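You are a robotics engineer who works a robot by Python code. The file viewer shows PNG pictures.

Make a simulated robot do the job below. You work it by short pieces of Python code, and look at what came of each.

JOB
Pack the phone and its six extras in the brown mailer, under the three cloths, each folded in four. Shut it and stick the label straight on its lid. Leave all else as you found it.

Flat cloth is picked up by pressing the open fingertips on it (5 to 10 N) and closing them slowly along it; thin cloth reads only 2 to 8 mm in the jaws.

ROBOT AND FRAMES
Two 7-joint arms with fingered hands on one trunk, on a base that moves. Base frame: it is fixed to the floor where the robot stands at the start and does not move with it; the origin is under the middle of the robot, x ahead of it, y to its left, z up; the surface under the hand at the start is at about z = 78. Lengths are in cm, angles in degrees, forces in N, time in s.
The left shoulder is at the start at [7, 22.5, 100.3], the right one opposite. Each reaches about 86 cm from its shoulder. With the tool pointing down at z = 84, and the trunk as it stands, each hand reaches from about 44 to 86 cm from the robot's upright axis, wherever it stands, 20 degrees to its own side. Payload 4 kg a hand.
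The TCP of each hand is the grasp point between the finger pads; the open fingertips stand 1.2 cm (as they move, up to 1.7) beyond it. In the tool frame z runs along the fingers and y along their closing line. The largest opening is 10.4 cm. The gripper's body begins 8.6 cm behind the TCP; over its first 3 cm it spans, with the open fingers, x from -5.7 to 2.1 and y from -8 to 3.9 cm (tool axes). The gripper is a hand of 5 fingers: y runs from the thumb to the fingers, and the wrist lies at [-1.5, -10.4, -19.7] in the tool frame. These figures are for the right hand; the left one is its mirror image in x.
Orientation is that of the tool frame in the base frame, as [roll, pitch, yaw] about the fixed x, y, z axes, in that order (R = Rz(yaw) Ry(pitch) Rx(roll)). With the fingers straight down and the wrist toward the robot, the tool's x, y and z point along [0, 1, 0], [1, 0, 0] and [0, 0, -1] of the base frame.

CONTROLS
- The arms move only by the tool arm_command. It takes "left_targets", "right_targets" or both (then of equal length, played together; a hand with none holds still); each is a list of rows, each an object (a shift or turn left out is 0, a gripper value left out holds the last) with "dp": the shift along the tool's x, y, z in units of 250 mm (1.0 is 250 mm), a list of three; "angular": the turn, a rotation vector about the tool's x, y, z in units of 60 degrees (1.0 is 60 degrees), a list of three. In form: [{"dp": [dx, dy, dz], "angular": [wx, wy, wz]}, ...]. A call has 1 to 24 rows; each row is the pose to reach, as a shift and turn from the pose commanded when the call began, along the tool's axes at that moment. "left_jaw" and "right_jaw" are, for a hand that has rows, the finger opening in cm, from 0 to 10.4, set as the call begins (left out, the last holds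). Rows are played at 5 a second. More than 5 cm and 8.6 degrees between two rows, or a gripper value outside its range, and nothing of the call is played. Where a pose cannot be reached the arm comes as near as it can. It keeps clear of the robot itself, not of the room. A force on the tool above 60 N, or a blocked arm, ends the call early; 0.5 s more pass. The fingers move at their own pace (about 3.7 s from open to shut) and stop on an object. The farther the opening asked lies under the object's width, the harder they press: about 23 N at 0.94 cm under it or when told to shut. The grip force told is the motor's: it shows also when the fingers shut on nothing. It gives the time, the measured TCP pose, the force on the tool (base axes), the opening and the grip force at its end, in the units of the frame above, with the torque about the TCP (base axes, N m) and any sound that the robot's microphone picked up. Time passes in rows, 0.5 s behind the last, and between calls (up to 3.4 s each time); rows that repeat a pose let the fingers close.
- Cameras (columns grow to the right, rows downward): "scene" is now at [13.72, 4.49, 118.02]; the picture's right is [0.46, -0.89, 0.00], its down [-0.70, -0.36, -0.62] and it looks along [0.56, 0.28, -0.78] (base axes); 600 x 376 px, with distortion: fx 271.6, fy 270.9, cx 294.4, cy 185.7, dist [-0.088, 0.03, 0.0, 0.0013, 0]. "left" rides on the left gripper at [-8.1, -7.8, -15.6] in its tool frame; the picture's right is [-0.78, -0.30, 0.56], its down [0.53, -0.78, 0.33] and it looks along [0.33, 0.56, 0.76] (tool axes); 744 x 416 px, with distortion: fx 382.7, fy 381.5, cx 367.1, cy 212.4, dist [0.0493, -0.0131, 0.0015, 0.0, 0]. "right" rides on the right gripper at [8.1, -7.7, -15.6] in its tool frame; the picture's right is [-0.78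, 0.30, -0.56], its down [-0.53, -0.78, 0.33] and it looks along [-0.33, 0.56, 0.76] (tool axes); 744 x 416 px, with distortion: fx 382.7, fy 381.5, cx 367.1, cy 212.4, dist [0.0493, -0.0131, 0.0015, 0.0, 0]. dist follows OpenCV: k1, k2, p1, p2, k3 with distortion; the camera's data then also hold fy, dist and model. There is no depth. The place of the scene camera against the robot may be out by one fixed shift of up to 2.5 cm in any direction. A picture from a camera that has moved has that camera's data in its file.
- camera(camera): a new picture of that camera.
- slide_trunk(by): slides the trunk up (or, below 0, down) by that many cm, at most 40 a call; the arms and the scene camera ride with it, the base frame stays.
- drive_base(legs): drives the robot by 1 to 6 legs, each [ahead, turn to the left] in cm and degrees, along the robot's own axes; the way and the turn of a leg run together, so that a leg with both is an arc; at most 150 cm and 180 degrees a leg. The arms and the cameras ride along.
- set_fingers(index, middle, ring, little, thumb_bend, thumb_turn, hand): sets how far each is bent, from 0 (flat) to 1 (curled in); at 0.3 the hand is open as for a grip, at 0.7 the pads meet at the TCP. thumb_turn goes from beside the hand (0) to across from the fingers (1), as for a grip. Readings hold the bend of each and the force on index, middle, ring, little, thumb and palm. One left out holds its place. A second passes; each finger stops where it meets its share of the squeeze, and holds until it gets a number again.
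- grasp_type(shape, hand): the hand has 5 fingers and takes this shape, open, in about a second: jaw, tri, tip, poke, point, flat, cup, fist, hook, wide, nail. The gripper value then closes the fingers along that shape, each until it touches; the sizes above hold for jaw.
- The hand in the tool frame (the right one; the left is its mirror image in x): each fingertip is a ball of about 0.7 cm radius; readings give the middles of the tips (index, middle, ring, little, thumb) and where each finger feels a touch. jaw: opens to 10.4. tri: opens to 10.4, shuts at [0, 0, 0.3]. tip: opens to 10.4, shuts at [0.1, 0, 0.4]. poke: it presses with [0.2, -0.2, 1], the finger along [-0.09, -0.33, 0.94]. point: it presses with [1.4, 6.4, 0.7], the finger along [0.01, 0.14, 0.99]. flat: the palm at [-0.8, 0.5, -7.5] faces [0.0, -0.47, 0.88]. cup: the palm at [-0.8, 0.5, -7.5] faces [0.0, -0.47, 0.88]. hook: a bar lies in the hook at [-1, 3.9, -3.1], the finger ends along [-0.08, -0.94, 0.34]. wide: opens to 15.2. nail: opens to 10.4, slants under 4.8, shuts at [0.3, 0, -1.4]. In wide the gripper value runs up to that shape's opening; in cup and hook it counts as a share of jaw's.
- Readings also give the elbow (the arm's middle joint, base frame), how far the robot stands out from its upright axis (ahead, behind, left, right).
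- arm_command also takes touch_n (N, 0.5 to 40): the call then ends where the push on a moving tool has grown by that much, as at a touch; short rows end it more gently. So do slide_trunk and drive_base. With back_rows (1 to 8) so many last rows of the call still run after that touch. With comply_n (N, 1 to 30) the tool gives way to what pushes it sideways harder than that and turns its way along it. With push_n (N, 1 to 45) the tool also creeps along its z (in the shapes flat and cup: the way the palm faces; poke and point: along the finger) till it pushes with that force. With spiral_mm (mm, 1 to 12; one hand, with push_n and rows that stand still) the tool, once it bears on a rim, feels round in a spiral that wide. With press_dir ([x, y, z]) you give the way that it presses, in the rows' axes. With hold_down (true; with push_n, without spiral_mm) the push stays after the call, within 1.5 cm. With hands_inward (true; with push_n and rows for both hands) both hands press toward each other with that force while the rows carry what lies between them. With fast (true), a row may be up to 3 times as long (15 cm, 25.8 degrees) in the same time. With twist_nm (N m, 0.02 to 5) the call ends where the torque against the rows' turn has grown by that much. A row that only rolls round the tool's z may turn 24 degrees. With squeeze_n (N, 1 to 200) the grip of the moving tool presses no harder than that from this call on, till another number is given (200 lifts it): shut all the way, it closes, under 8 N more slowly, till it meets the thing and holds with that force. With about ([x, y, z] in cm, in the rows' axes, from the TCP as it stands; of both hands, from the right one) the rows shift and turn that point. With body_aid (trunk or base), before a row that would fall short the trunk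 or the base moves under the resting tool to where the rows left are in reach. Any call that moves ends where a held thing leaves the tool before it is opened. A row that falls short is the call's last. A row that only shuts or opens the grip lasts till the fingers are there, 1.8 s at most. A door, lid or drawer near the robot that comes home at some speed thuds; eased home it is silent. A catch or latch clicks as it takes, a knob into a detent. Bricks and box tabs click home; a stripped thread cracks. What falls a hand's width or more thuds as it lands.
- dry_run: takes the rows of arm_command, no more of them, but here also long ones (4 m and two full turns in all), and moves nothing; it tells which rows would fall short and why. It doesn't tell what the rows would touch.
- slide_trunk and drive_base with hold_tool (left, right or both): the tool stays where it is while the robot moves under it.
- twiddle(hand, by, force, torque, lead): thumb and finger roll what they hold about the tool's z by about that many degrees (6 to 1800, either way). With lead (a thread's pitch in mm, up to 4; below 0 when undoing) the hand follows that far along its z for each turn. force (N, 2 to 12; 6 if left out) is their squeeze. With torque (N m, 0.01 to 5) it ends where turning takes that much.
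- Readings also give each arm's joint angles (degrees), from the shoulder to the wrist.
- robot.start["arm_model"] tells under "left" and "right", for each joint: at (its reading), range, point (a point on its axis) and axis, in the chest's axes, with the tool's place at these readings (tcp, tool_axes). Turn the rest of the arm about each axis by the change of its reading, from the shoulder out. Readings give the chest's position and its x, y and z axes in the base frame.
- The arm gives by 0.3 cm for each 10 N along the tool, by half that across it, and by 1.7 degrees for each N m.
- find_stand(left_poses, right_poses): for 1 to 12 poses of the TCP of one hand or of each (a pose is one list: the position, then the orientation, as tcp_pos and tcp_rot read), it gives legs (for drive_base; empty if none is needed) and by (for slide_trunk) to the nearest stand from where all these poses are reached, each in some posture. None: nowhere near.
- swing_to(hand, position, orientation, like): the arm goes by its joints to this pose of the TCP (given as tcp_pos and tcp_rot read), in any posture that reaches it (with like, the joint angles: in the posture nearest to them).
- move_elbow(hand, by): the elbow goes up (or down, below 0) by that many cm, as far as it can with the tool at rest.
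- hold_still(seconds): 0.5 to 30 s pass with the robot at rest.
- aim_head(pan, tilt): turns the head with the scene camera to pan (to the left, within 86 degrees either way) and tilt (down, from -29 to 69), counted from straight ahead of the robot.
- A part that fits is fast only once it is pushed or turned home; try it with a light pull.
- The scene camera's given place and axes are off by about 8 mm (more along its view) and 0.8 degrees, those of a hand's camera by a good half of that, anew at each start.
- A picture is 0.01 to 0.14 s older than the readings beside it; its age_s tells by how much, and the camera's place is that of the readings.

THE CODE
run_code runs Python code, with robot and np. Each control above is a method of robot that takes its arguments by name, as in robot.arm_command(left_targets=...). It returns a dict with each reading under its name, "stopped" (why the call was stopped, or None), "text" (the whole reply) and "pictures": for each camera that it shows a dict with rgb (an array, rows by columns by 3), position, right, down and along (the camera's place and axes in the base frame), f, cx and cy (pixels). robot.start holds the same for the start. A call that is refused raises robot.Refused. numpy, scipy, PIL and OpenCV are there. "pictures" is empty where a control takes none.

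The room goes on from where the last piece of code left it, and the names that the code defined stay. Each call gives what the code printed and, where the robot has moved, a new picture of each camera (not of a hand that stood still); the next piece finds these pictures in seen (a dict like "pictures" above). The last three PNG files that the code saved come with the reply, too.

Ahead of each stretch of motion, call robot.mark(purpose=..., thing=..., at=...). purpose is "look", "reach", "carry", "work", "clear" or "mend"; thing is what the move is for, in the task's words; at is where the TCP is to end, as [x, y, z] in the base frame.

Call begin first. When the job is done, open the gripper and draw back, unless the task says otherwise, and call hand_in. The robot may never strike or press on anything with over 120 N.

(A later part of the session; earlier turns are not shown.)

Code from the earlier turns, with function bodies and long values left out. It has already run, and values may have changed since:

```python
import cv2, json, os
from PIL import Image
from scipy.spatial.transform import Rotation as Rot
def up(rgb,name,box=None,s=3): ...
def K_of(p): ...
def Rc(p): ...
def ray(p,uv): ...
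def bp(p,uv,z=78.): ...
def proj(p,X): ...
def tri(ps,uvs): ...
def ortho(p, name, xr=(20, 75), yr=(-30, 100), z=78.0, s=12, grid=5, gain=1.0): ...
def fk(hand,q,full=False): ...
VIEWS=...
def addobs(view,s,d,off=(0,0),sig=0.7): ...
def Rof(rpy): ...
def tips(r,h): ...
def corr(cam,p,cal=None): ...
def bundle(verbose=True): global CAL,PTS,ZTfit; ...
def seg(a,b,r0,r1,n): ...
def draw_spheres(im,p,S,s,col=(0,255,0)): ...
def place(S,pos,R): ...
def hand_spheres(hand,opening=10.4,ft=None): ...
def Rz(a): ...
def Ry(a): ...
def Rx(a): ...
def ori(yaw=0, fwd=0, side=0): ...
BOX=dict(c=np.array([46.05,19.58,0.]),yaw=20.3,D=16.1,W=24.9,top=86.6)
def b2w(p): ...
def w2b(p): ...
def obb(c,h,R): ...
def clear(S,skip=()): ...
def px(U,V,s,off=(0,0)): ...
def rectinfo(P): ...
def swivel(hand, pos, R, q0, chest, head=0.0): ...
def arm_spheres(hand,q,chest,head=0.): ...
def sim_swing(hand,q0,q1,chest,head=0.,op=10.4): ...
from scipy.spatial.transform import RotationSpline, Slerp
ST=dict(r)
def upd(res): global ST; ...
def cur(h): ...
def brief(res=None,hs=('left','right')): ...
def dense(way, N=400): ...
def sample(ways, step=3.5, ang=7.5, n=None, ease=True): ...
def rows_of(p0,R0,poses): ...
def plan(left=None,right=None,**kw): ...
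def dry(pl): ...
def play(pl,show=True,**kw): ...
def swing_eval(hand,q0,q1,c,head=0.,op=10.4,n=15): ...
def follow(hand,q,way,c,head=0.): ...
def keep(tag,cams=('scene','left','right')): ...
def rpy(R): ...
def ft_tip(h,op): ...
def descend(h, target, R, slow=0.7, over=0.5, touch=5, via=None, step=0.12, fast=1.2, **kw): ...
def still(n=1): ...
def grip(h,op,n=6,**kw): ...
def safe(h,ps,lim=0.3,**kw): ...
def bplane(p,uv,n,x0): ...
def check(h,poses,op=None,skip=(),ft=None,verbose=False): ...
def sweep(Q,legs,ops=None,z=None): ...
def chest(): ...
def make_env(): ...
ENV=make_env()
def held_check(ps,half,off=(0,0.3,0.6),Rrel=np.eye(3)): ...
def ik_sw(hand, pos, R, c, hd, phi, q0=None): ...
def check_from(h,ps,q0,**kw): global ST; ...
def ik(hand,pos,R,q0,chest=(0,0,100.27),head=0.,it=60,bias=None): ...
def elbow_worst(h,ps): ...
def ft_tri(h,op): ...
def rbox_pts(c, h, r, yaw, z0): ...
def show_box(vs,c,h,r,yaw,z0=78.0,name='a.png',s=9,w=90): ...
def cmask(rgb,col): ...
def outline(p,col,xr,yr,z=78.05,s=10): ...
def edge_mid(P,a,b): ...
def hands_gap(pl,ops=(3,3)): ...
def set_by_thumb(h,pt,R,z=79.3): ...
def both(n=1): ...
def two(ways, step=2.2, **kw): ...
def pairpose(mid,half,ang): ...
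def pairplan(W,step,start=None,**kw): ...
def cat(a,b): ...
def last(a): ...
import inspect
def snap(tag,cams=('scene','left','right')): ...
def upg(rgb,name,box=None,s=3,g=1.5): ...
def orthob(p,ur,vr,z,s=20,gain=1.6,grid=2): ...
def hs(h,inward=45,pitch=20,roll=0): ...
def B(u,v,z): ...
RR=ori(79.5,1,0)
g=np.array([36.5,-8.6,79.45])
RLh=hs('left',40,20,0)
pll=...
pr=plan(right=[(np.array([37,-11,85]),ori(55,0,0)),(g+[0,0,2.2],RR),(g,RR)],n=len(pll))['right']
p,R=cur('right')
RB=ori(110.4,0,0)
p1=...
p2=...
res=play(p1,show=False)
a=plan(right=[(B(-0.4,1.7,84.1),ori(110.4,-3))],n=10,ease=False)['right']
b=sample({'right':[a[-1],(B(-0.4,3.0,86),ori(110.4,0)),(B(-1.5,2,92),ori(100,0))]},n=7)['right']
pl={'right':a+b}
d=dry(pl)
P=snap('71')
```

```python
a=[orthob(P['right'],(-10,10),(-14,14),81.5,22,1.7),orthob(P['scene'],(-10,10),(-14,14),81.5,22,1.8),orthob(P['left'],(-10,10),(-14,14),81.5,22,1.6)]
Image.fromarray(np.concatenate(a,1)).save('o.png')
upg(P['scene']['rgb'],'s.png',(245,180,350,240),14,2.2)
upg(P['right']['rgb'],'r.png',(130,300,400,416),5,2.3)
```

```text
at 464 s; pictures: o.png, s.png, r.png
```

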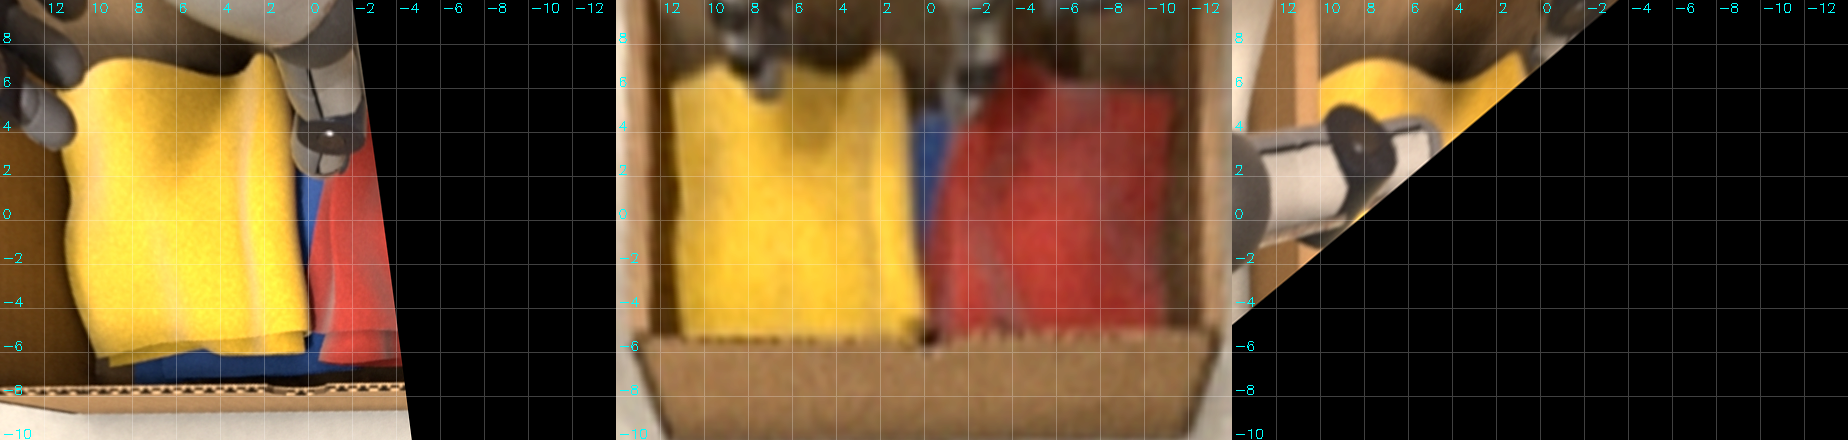

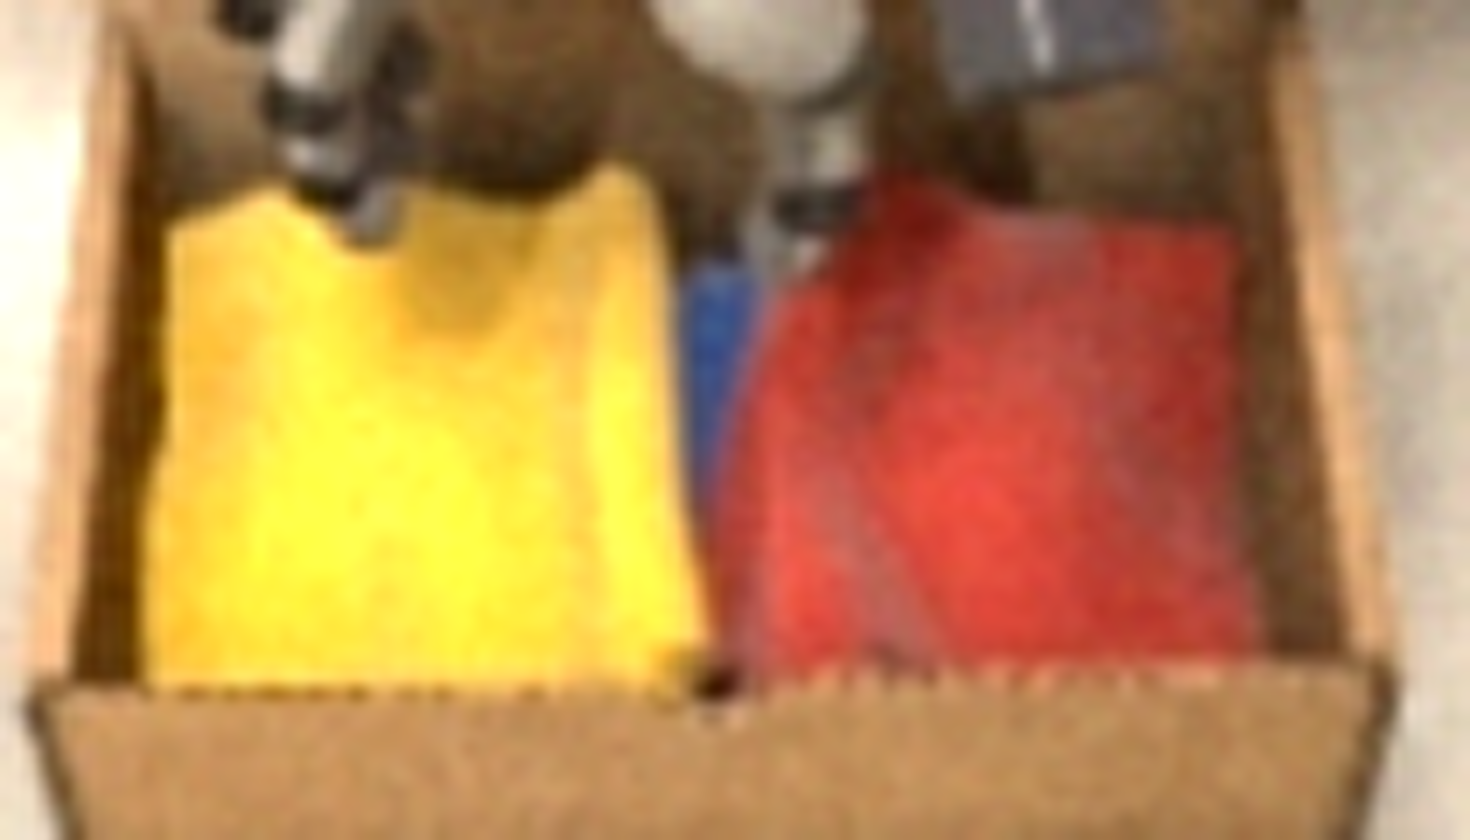

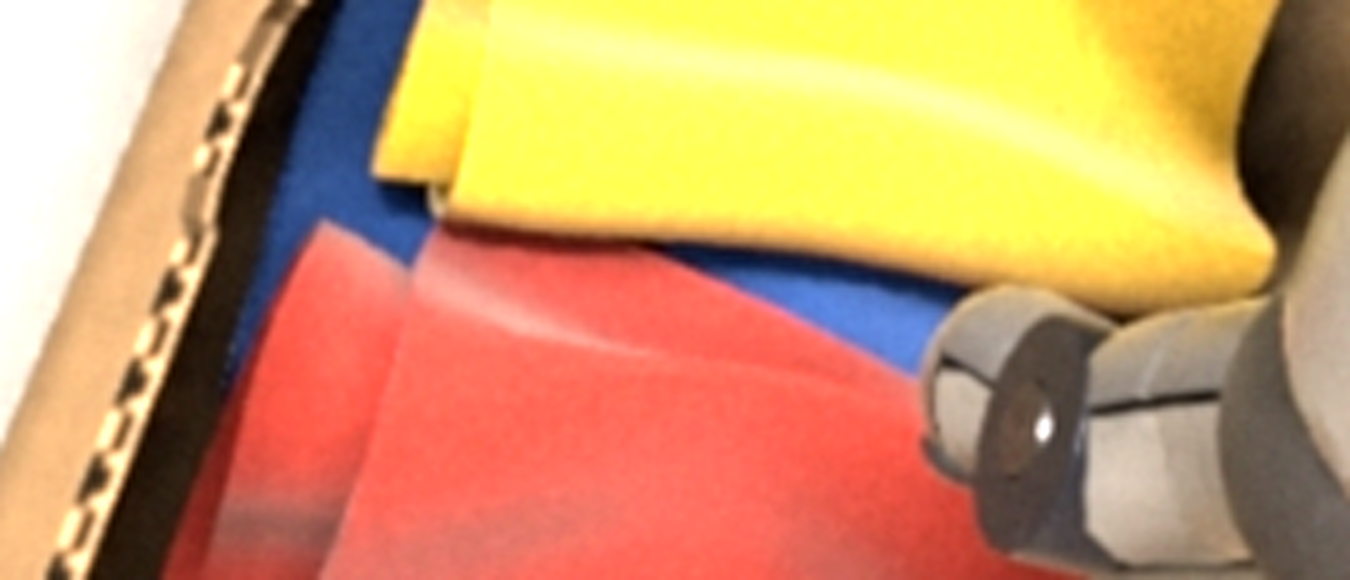

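```python
R=ori(103,-11)
g=B(-1.0,2.3,84.3)
pl=plan(right=[(g+[0,0,2],R),(g,R)],step=1.5)
safe('right',pl['right'],op=6,lim=.7);d=dry(pl);assert 'every row is in reach' in d['text']
robot.mark(purpose='mend',thing='yellow cloth',at=list(g))
play(pl,show=False)
res=upd(robot.arm_command(right_targets=still(7),push_n=4));brief(res,('right',));print(tips(ST,'right'))
p,R=cur('right')
pl=plan(right=[(p+Rz(20.4)@[0,-1.6,0],R)],n=5)
play(pl,push_n=4)
P=snap('72',('scene','right'))
a=[orthob(P['right'],(-10,10),(-14,14),81.5,22,1.7),orthob(P['scene'],(-10,10),(-14,14),81.5,22,1.8)]
Image.fromarray(np.concatenate(a,1)).save('o.png')
```

```text
right 7 rows; hand (2.68, 'lid', 40, 4) arm (4.45, 'lid', 12, 4) ikerr 0 q [  71.  -10. -100.   41.  103.  -54.  -52.] elbow [ 31.  -9. 116.]
dry: every row is in reach
right fingertips at the last pose, as now bent (base frame): [[42.9, 24.7, 83.2], [44.5, 25.1, 83.2], [46.2, 25.6, 83.5], [47.5, 26.3, 84.7], [45.1, 17.7, 84.7]]
t 467.8 stopped: None | base [-7.49, 1.1, 7.0] chest [-7.45, 0.71, 126.29]
  right [44.26, 21.29, 83.56] [-169.4, -0.1, -166.9] F [0.0, 0.3, 3.3] open 6.12 grip 0.0 jaw ff [0.1, 0.1, 0.1, 0.0, 0.1, 0.1] q [67.5, -10.1, -92.9, 40.1, 96.0, -56.2, -52.5] el [30.7, -9.5, 113.9]
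  >> ['left_mean force: [1.07, -1.07, -1.12]', 'right_mean force: [1.02, 0.64, 1.37]', "right joints allow a turn about the tool's z of: [100.0, -10.0]"]
[[42.88 24.6  82.42]
 [44.49 25.01 82.5 ]
 [46.12 25.52 82.8 ]
 [47.36 26.21 84.04]
 [45.11 17.58 83.94]]
t 469.2 stopped: None | base [-7.48, 1.1, 7.0] chest [-7.44, 0.71, 126.28]
  right [44.83, 19.82, 83.6] [-169.4, -0.1, -166.9] F [0.7, 1.6, 2.0] open 6.07 grip 0.1 jaw ff [0.1, 0.0, 0.1, 0.1, 0.0, 0.0] q [67.6, -7.4, -92.5, 42.9, 95.7, -56.4, -52.4] el [31.3, -11.0, 113.8]
  >> ["right joints allow a turn about the tool's z of: [110.0, -10.0]"]
at 469 s; pictures: scene, right, o.png
```

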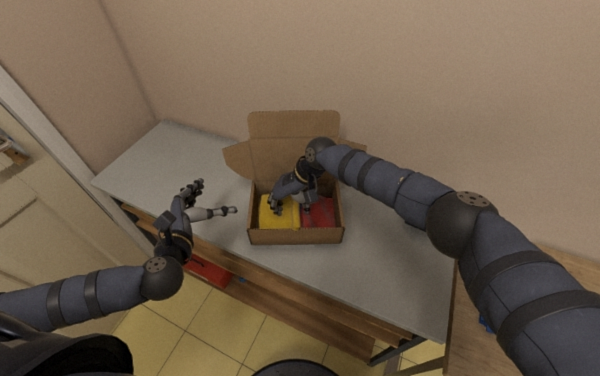

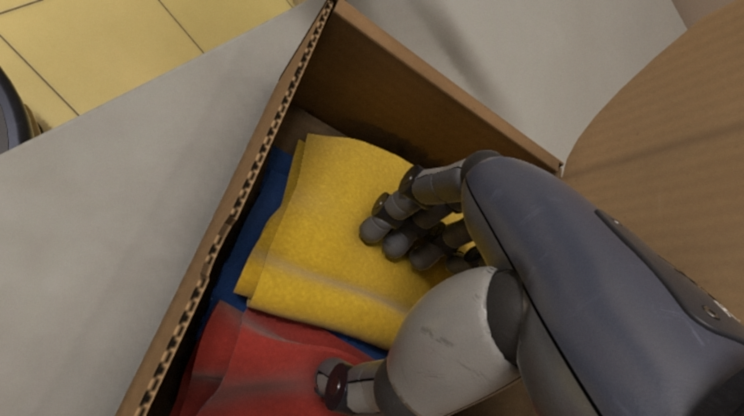

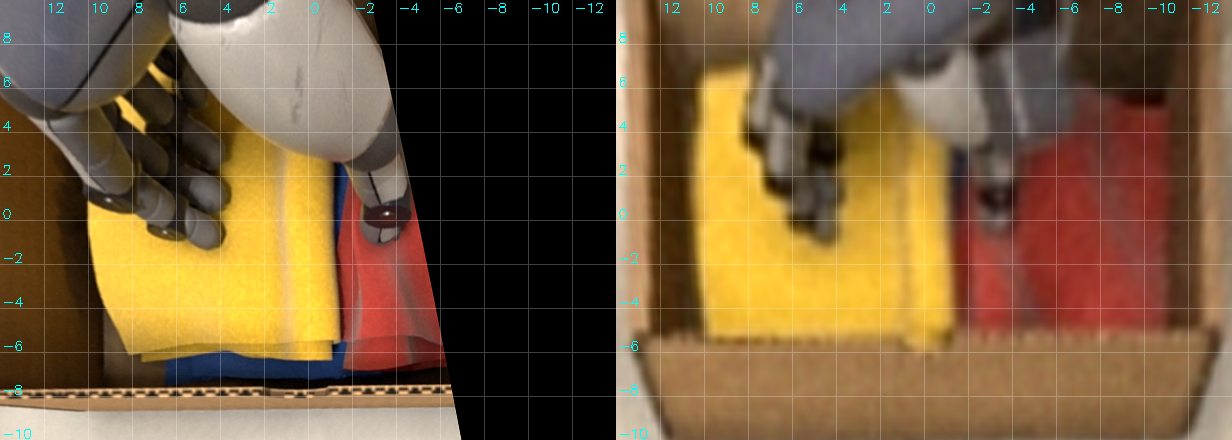

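```python
p,R=cur('right')
Rm=ori(80,25)
pl=plan(right=[(p+[0,0,3],R),(B(-2,-3,91.5),ori(95,0)),(B(-3,-13,93.5),Rm)],step=2.6)
safe('right',pl['right'][1:],op=6,lim=.7);d=dry(pl);assert 'every row is in reach' in d['text']
robot.mark(purpose='clear',thing='yellow cloth',at=list(pl['right'][-1][0]))
play(pl)
P=snap('73')
upg(P['scene']['rgb'],'s.png',(245,180,350,240),14,2.2)
upg(P['right']['rgb'],'r.png',(60,150,460,416),3.5,2.3)
```

```text
right 8 rows; hand (2.73, 'lid', 40, 0) arm (4.52, 'lid', 13, 0) ikerr 0.01 q [ 56.  36. -74.  88. 107. -31. -51.] elbow [ 27. -36. 111.]
dry: every row is in reach
right fingertips at the last pose, as now bent (base frame): [[47.8, 9.9, 94.7], [49.4, 9.6, 94.7], [51.1, 9.3, 95.0], [52.4, 8.6, 96.2], [47.2, 3.0, 91.6]]
t 471.7 stopped: None | base [-7.48, 1.1, 7.0] chest [-7.39, 0.75, 126.28]
  right [47.8, 6.33, 93.44] [155.1, 0.0, 170.2] F [-1.4, 0.4, 0.7] open 6.07 grip 0.1 jaw ff [0.0, 0.0, 0.0, 0.0, 0.0, 0.0] q [56.1, 36.4, -74.1, 87.6, 107.2, -31.7, -51.3] el [27.5, -35.9, 111.3]
  >> ["right joints allow a turn about the tool's z of: [10.0, -140.0]"]
at 472 s; pictures: scene, right, s.png, r.png
```

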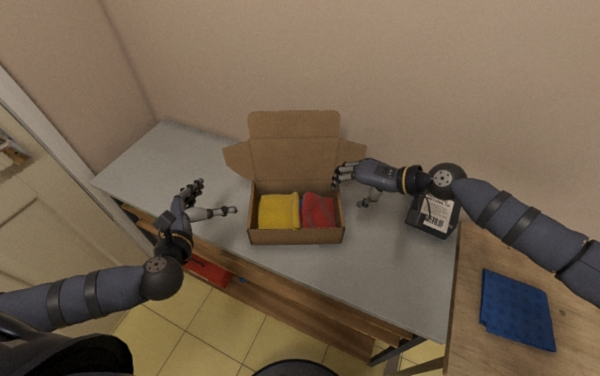

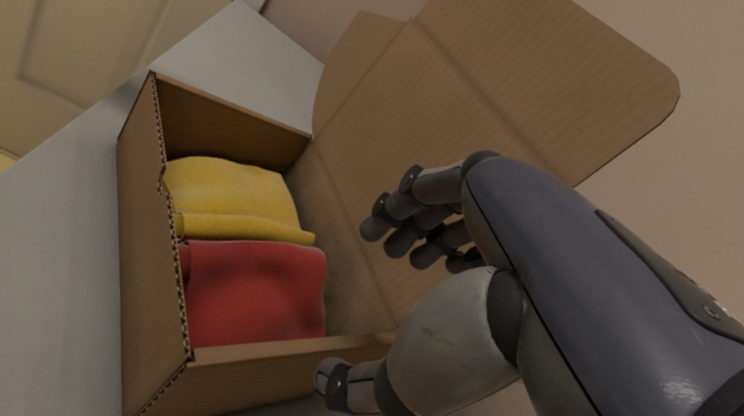

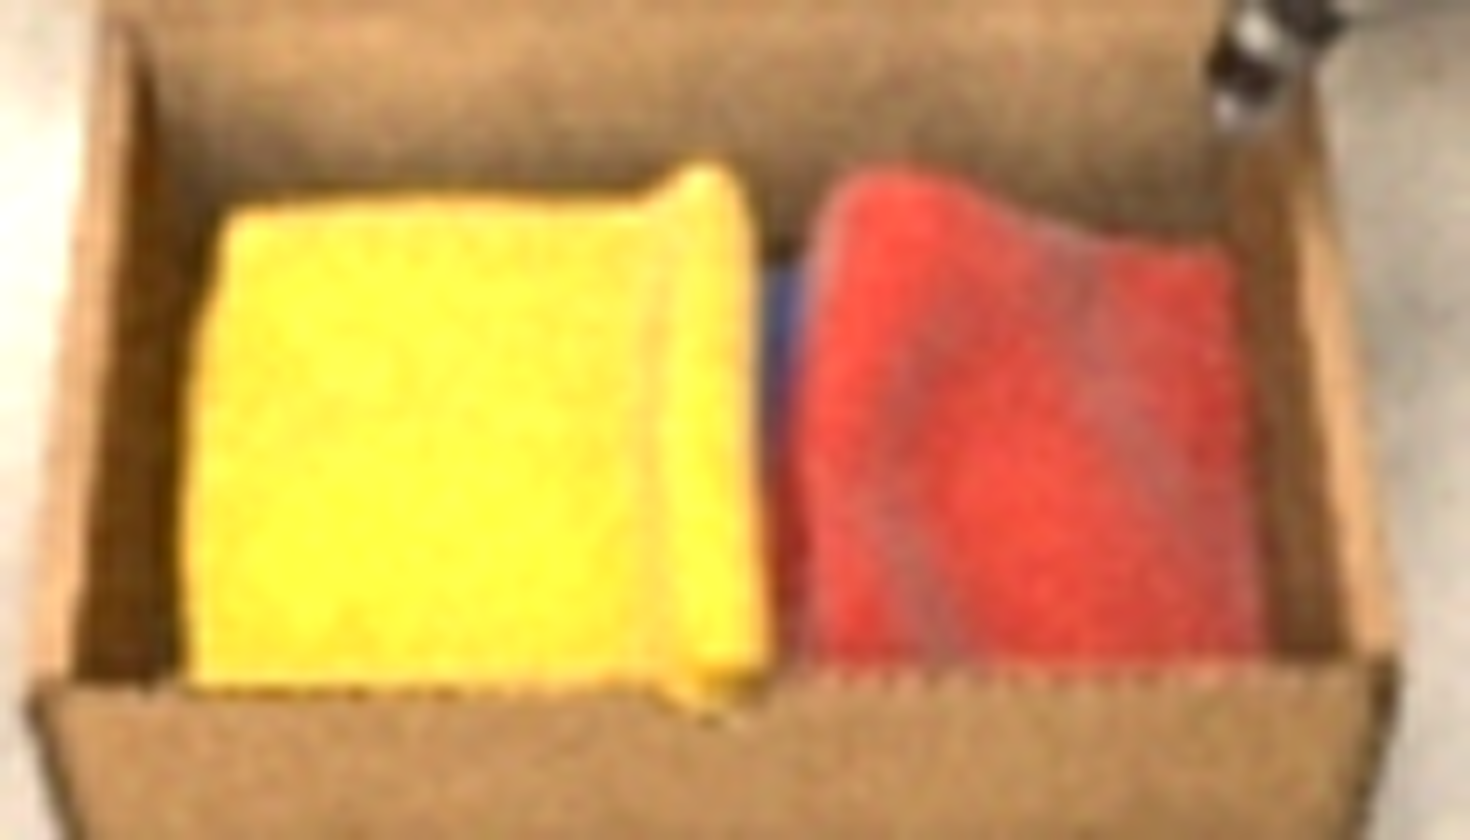

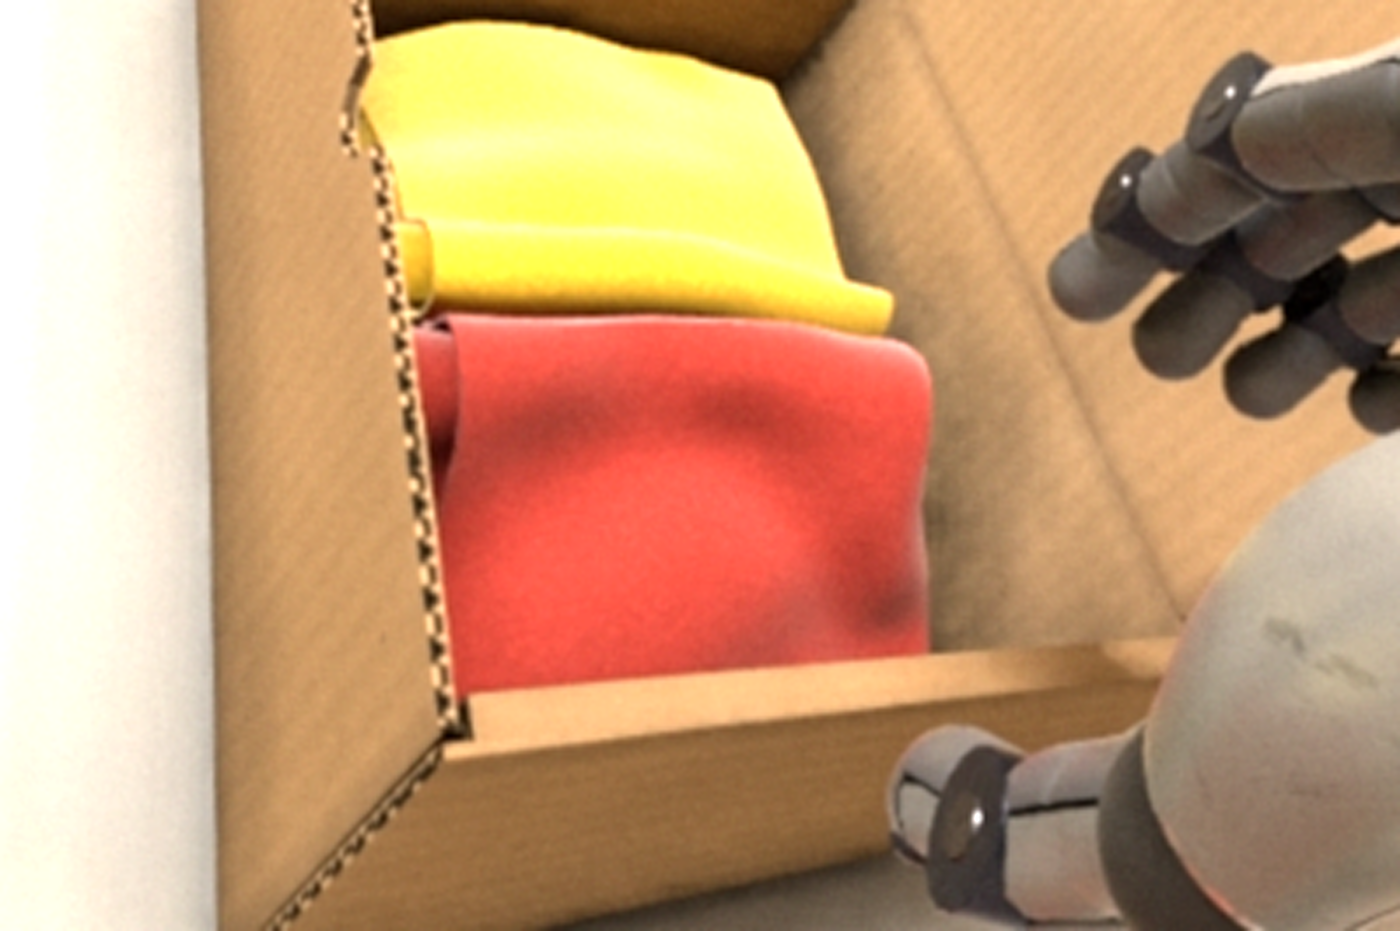

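```python
def orthov(p,u,vr,zr,s=20,gain=1.6,grid=2):
    H=int((zr[1]-zr[0])*s);W=int((vr[1]-vr[0])*s)
    zs=zr[1]-(np.arange(H)+.5)/s; vs=vr[1]-(np.arange(W)+.5)/s
    ZZ,VV=np.meshgrid(zs,vs,indexing='ij')
    X=b2w(np.c_[np.full(ZZ.size,u),VV.ravel(),ZZ.ravel()])
    uv=proj(p,X).astype(np.float32).reshape(H,W,2)
    im=cv2.remap(p['rgb'],uv[...,0],uv[...,1],cv2.INTER_CUBIC)
    im=np.clip(im.astype(float)*gain,0,255).astype(np.uint8);ov=im.copy()
    for x in np.arange(np.ceil(zr[0]/grid)*grid,zr[1],grid):
        r=int((zr[1]-x)*s); cv2.line(ov,(0,r),(W,r),(255,255,255),1)
    for y in np.arange(np.ceil(vr[0]/grid)*grid,vr[1],grid):
        c=int((vr[1]-y)*s); cv2.line(ov,(c,0),(c,H),(255,255,255),1)
    im=cv2.addWeighted(ov,.2,im,.8,0)
    for x in np.arange(np.ceil(zr[0]/grid)*grid,zr[1],grid):
        cv2.putText(im,'%g'%x,(2,int((zr[1]-x)*s)-2),cv2.FONT_HERSHEY_SIMPLEX,.45,(0,255,255),1)
    for y in np.arange(np.ceil(vr[0]/grid)*grid,vr[1],grid):
        cv2.putText(im,'%g'%y,(int((vr[1]-y)*s)+2,12),cv2.FONT_HERSHEY_SIMPLEX,.45,(0,255,255),1)
    return im
S63=corr(*VIEWS['S63'])
a=[orthov(p_,8.2,(-21,21),(84,112),21,g_) for p_,g_ in ((S63,1.7),(P['left'],1.5))]
b=[orthov(p_,8.2,(-21,21),(84,112),21,g_) for p_,g_ in ((P['right'],1.9),(corr(*VIEWS['L68']),1.6))]
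Image.fromarray(np.concatenate([np.concatenate(a,1),np.concatenate(b,1)],0)).save('o.png')
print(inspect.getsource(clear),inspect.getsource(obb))
```

```text
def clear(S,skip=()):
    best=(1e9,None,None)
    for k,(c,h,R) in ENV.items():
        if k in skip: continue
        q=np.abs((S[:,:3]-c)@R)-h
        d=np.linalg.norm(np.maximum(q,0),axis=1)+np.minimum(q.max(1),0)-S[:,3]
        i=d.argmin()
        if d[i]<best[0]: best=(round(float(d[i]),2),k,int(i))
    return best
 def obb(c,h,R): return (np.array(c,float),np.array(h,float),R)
at 472 s; pictures: o.png
```

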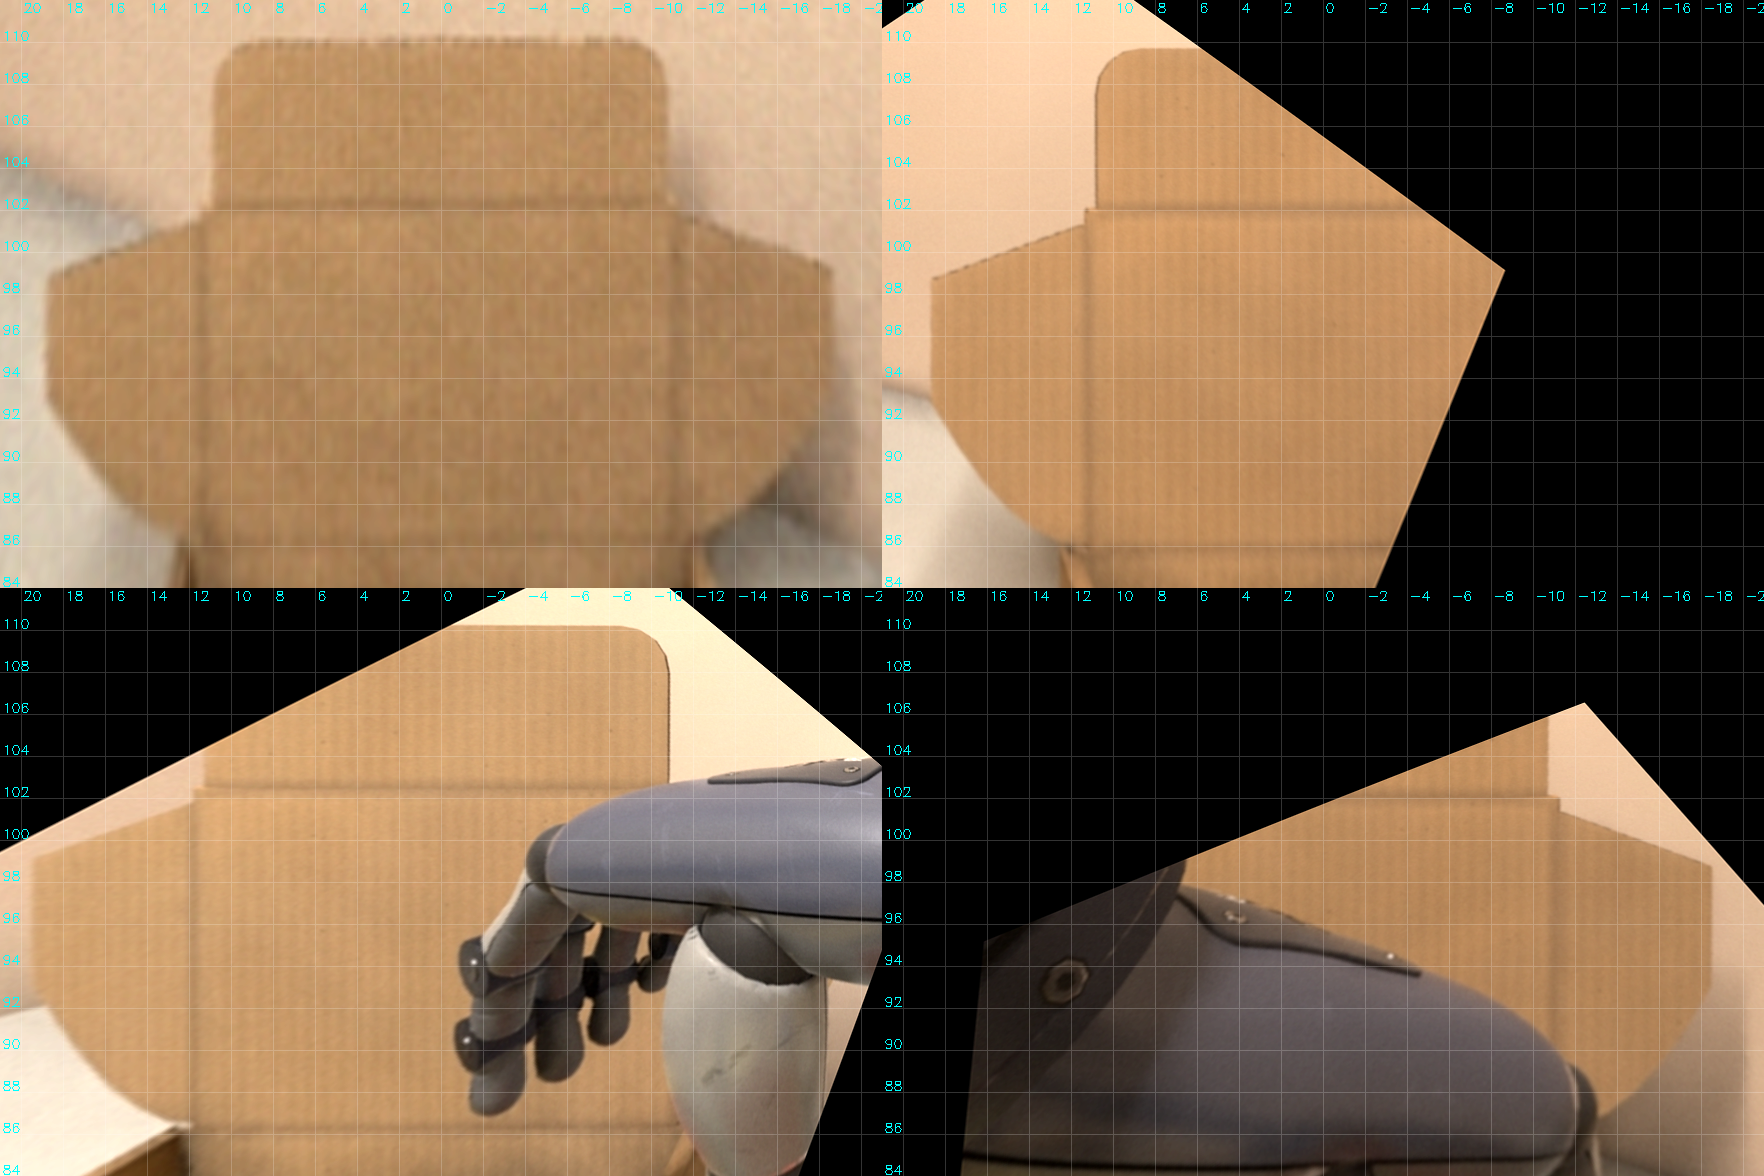

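```python
HG=np.array([8.1,0.1,86.3]);WV=11.15;LL=15.9;FL=7.8
WING=np.array([(0,0),(1.3,.1),(3,1.2),(4.7,2.6),(6.1,4.3),(7.4,6.6),(7.4,12.6),(0,15.2)])
LIDP=np.array([(-WV,0),(WV,0),(WV,LL),(-WV,LL)])
FLAP=np.array([(-10.7,0),(10.7,0),(10.7,6),(10.2,7.2),(8.9,7.8),(-8.9,7.8),(-10.2,7.2),(-10.7,6)])
def parts(al=90,pL=0,pR=0,be=0):
    # box frame; returns dict name->(origin,e1,e2,polygon)
    a=np.radians(al);r=np.array([-np.cos(a),0,np.sin(a)]);n=np.array([-np.sin(a),0,-np.cos(a)]);v=np.array([0,1.,0])
    out={'lid':(HG,v,r,LIDP)}
    for k,sg,ph in (('wL',1,pL),('wR',-1,pR)):
        f=np.radians(ph);out[k]=(HG+sg*WV*v,sg*v*np.cos(f)+n*np.sin(f),r,WING)
    b=np.radians(be);out['flap']=(HG+r*LL,v,r*np.cos(b)+n*np.sin(b),FLAP)
    return out
def polyd(Q,poly):
    A=poly;Bq=np.roll(poly,-1,0);E=Bq-A
    t=np.clip(((Q[:,None]-A)*E).sum(2)/(E*E).sum(1),0,1);d=np.linalg.norm(Q[:,None]-A-t[...,None]*E,axis=2).min(1)
    cr=E[:,0]*(Q[:,None,1]-A[:,1])-E[:,1]*(Q[:,None,0]-A[:,0]);ins=(cr>=0).all(1)|(cr<=0).all(1)
    return np.where(ins,0,d)
def bdist(S,st):
    X=w2b(S[:,:3]);o={}
    for k,(c,e1,e2,poly) in parts(*st).items():
        Q=np.c_[(X-c)@e1,(X-c)@e2];hh=(X-c)@np.cross(e1,e2)
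        d=np.hypot(polyd(Q,poly),hh)-0.15-S[:,3];i=d.argmin();o[k]=(round(float(d[i]),2),int(i))
    return o
MOV=tuple(k for k in ENV if k.startswith(('wing','lid','flap')));print(list(ENV),MOV)
def overlay(p,st,name=None,box=None,s=3,g=1.6):
    im=cv2.resize(np.clip(p['rgb'].astype(float)*g,0,255).astype(np.uint8),None,fx=s,fy=s,interpolation=cv2.INTER_CUBIC)
    for k,(c,e1,e2,poly) in parts(*st).items():
        q=np.concatenate([np.linspace(a,b,8) for a,b in zip(poly,np.roll(poly,-1,0))])
        uv=proj(p,b2w(c+q[:,:1]*e1+q[:,1:]*e2))
        cv2.polylines(im,[((uv+.5)*s-.5).round().astype(np.int32)],True,(0,255,255),1)
    if box is not None: im=im[box[1]*s:box[3]*s,box[0]*s:box[2]*s]
    if name: Image.fromarray(im).save(name)
    return im
def ftj(h,op):
    f=op/10.4
    o=np.array([[0.6,5.9,.3],[-1.1,5.9,.4],[-2.8,6,0],[-4.3,5.7,-1.9],[0,-6,.2]]);c=np.array([[.6,.7,.4],[-1.1,.7,.4],[-2.7,.8,0],[-4.2,1,-1.2],[0,-.8,.3]])
    ft=c+(o-c)*f; ft[:,2]+=0.1*4*f*(1-f)
    return ft*[-1,1,1] if h=='left' else ft
def wingpose(h,ph,rad,z,inw,pitch,roll,op,gap=0.9,al=90):
    sg=1 if h=='left' else -1;c,e1,e2,_=parts(al,ph,ph,0)['wL' if sg>0 else 'wR']
    nout=np.cross(e1,e2)*sg
    pt=c+e1*rad+e2*(z-86.3)+nout*gap
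    R=hs(h,inw,pitch,roll);return b2w(pt)-R@ftj(h,op)[1],R
c,hd=chest()
for h in ('left','right'):
  for pitch,roll in ((20,0),(20,25),(30,15),(10,25)):
    q=ST[h+'_joint angles'];print(h,pitch,roll)
    for ph,rad,inw,gap in ((0,9.5,55,1.4),(0,6,55,1.4),(30,5.8,48,.9),(60,5.3,36,.9),(92,4.6,22,.9)):
        p,R=wingpose(h,ph,rad,95,inw,pitch,roll,7,gap);q,e,el=ik(h,p,R,q,c,hd)
        S=place(hand_spheres(h,7),p,R)
        print('  ',ph,w2b(p).round(1),q.round(),e,bdist(S,(90,ph,ph,0))['wL' if h=='left' else 'wR'],bdist(S,(90,ph,ph,0))['lid'],clear(S,MOV))
```

```text
['front', 'back', 'sideL', 'sideR', 'lid', 'wall', 'wallL', 'handle', 'disp', 'label', 'wingL0', 'wingL1', 'wingL2', 'wingL3', 'wingL4', 'wingL5', 'wingR0', 'wingR1', 'wingR2', 'wingR3', 'wingR4', 'wingR5', 'table'] ('lid', 'wingL0', 'wingL1', 'wingL2', 'wingL3', 'wingL4', 'wingL5', 'wingR0', 'wingR1', 'wingR2', 'wingR3', 'wingR4', 'wingR5')
left 20 0
   0 [ 6.  18.4 96.2] [  4.  62. -32. 109. -29. -29. 168.] 0.0 (1.51, 23) (5.93, 55) (9.36, 'sideL', 55)
   0 [ 6.  14.9 96.2] [  8.  58. -37. 110. -26. -34. 163.] 0.0 (-0.27, 38) (4.5, 55) (8.26, 'sideL', 39)
   30 [ 2.8 14.  96.2] [  4.  55. -36. 118. -30. -48. 162.] 0.02 (-0.1, 38) (4.31, 23) (7.86, 'sideL', 39)
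   60 [ 1.4 11.3 96.2] [  5.  42. -40. 120. -36. -67. 157.] 0.0 (-0.03, 23) (3.76, 23) (6.6, 'sideL', 47)
   92 [ 1.8  8.1 96.2] [ 10.  26. -43. 114. -45. -83. 153.] 0.0 (-0.26, 23) (3.09, 23) (5.56, 'sideL', 47)
left 20 25
   0 [ 5.6 18.9 94.4] [-10.  27.   6.  99. -80.  10. 166.] 0.0 (0.8, 23) (7.08, 55) (6.74, 'sideL', 55)
   0 [ 5.6 15.4 94.4] [ -7.  37. -10. 100. -76.  -6. 170.] 0.02 (-0.74, 21) (4.3, 23) (5.47, 'sideL', 55)
   30 [ 2.3 14.4 94.4] [-10.  42. -19. 109. -66. -26. 161.] 0.0 (-0.84, 21) (4.12, 23) (5.43, 'sideL', 55)
   60 [ 0.9 11.6 94.4] [ -9.  33. -25. 113. -63. -43. 148.] 0.0 (-0.74, 23) (3.82, 23) (6.11, 'sideL', 55)
   92 [ 1.2  8.3 94.4] [ -4.  18. -30. 108. -71. -58. 140.] 0.0 (-0.8, 23) (3.39, 23) (6.03, 'sideL', 47)
left 30 15
   0 [ 5.7 18.6 95.2] [  8.  66. -39. 109. -34. -28. 159.] 0.0 (1.06, 23) (6.85, 55) (7.76, 'sideL', 55)
   0 [ 5.7 15.1 95.2] [ 13.  62. -43. 110. -30. -33. 153.] 0.0 (-0.7, 20) (4.34, 23) (6.87, 'sideL', 55)
   30 [ 2.5 14.1 95.2] [  8.  59. -43. 117. -32. -47. 151.] 0.01 (-0.54, 20) (3.94, 23) (6.87, 'sideL', 55)
   60 [ 1.1 11.4 95.2] [ 10.  47. -46. 120. -35. -68. 144.] 0.0 (-0.49, 23) (3.52, 23) (7.24, 'sideL', 39)
   92 [ 1.4  8.1 95.2] [ 14.  31. -48. 115. -43. -85. 139.] 0.0 (-0.76, 23) (3.02, 23) (6.28, 'sideL', 47)
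left 10 25
   0 [ 5.6 18.8 94.3] [ -5.   8.  21.  92. -69.  29. 144.] 0.0 (0.85, 23) (6.65, 55) (6.46, 'sideL', 55)
   0 [ 5.6 15.3 94.3] [ -4.   5.  18.  94. -72.  26. 143.] 0.0 (-0.93, 21) (4.47, 23) (5.34, 'sideL', 55)
   30 [ 2.4 14.3 94.3] [-10.  -3.  18. 102. -74.  20. 139.] 0.0 (-0.92, 21) (4.36, 23) (5.33, 'sideL', 55)
   60 [ 1.  11.6 94.3] [-11. -21.  20. 105. -71.  16. 120.] 0.0 (-0.71, 23) (4.07, 23) (5.48, 'front', 12)
   92 [ 1.3  8.3 94.3] [-12. -20.   4. 101.  43.  19.   2.] 0.0 (-0.79, 23) (3.58, 31) (3.96, 'front', 12)
right 20 0
   0 [  6.  -18.2  96.2] [ 58.  37. -88.  88. 154.  24.  -4.] 0.0 (1.51, 23) (5.93, 55) (4.3, 'wall', 27)
   0 [  6.  -14.7  96.2] [ 59.  33. -90.  89. 156.  29.  -6.] 0.0 (-0.27, 38) (4.5, 55) (5.78, 'wall', 27)
   30 [  2.8 -13.8  96.2] [ 56.  34. -91.  98. 156.  44.  -7.] 0.01 (-0.1, 38) (4.31, 23) (7.75, 'sideR', 39)
   60 [  1.4 -11.1  96.2] [ 52.  26. -90. 101. 157.  66.  -9.] 0.0 (-0.03, 23) (3.76, 23) (6.5, 'sideR', 47)
   92 [ 1.8 -7.9 96.2] [ 49.  13. -88.  94. 155.  85. -10.] 0.0 (-0.26, 23) (3.09, 23) (5.55, 'sideR', 47)
right 20 25
   0 [  5.6 -18.7  94.4] [ 27.  24. -41.  78. 144.  -6. -51.] 0.0 (0.8, 23) (7.08, 55) (3.47, 'wall', 43)
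   0 [  5.6 -15.2  94.4] [ 26.  21. -42.  79. 143.  -2. -52.] 0.0 (-0.74, 21) (4.3, 23) (4.96, 'wall', 43)
   30 [  2.3 -14.2  94.4] [ 17.  20. -39.  90. 139.   9. -55.] 0.0 (-0.84, 21) (4.12, 23) (5.43, 'sideR', 55)
   60 [  0.9 -11.4  94.4] [  8.   8. -34.  95. 126.  20. -58.] 0.0 (-0.74, 23) (3.82, 23) (6.2, 'sideR', 55)
   92 [ 1.2 -8.1 94.4] [  1. -11. -29.  90.  98.  28. -50.] 0.0 (-0.8, 23) (3.39, 23) (5.98, 'sideR', 47)
right 30 15
   0 [  5.7 -18.4  95.2] [ 63.  37. -95.  88. 146.  24. -10.] 0.0 (1.06, 23) (6.85, 55) (4.0, 'wall', 35)
   0 [  5.7 -14.9  95.2] [ 64.  34. -98.  88. 150.  28. -13.] 0.0 (-0.7, 20) (4.34, 23) (5.49, 'wall', 35)
   30 [  2.5 -13.9  95.2] [  63.   34. -100.   98.  154.   44.  -16.] 0.02 (-0.54, 20) (3.94, 23) (6.87, 'sideR', 55)
   60 [  1.1 -11.2  95.2] [ 60.  27. -99. 102. 158.  66. -20.] 0.0 (-0.49, 23) (3.52, 23) (7.17, 'sideR', 39)
   92 [ 1.4 -7.9 95.2] [ 56.  14. -96.  95. 160.  86. -21.] 0.0 (-0.76, 23) (3.02, 23) (6.25, 'sideR', 47)
right 10 25
   0 [  5.6 -18.6  94.3] [ 22.  16. -29.  71. 154. -19. -67.] 0.0 (0.85, 23) (6.65, 55) (3.43, 'wall', 43)
   0 [  5.6 -15.1  94.3] [ 21.  12. -30.  72. 153. -16. -69.] 0.0 (-0.93, 21) (4.47, 23) (4.92, 'wall', 43)
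   30 [  2.4 -14.1  94.3] [ 10.   8. -24.  83. 151.  -9. -76.] 0.0 (-0.92, 21) (4.36, 23) (5.33, 'sideR', 55)
   60 [  1.  -11.4  94.3] [ -0. -11. -13.  88. 143.  -7. -90.] 0.0 (-0.71, 23) (4.07, 23) (5.35, 'front', 12)
   92 [ 1.3 -8.1 94.3] [  -3.  -21.  -10.   86.  162.  -10. -120.] 2.95 (-0.79, 23) (3.58, 31) (3.96, 'front', 12)
at 472 s; pictures: none, as the robot has not moved
```

```python
P=snap('80',['scene','left','right'])
from PIL import Image
for k in 'SLR':
    p=corr(*VIEWS[k+'80'])
    im=Image.fromarray(p['rgb']); im=im.resize((im.width*2,im.height*2),Image.LANCZOS); im.save(f'v_{k}.png')
brief()
import inspect
```

```text
t 471.7 stopped: None | base [-7.48, 1.1, 7.0] chest [-7.39, 0.75, 126.28]
  left [34.13, 34.4, 97.09] [179.7, 69.7, 160.1] F [0.2, -1.0, -0.2] open 10.18 grip 0.1 jaw ff [0.0, 0.0, 0.1, 0.0, 0.0, 0.0] q [-12.8, 62.6, -34.9, 132.7, -41.0, -64.6, 172.3] el [-8.6, 52.2, 110.1]
  right [47.8, 6.33, 93.44] [155.1, 0.0, 170.2] F [-1.4, 0.4, 0.7] open 6.07 grip 0.1 jaw ff [0.0, 0.0, 0.0, 0.0, 0.0, 0.0] q [56.1, 36.4, -74.1, 87.6, 107.2, -31.7, -51.3] el [27.5, -35.9, 111.3]
  >> ["right joints allow a turn about the tool's z of: [10.0, -140.0]"]
at 472 s; pictures: v_S.png, v_L.png, v_R.png
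```

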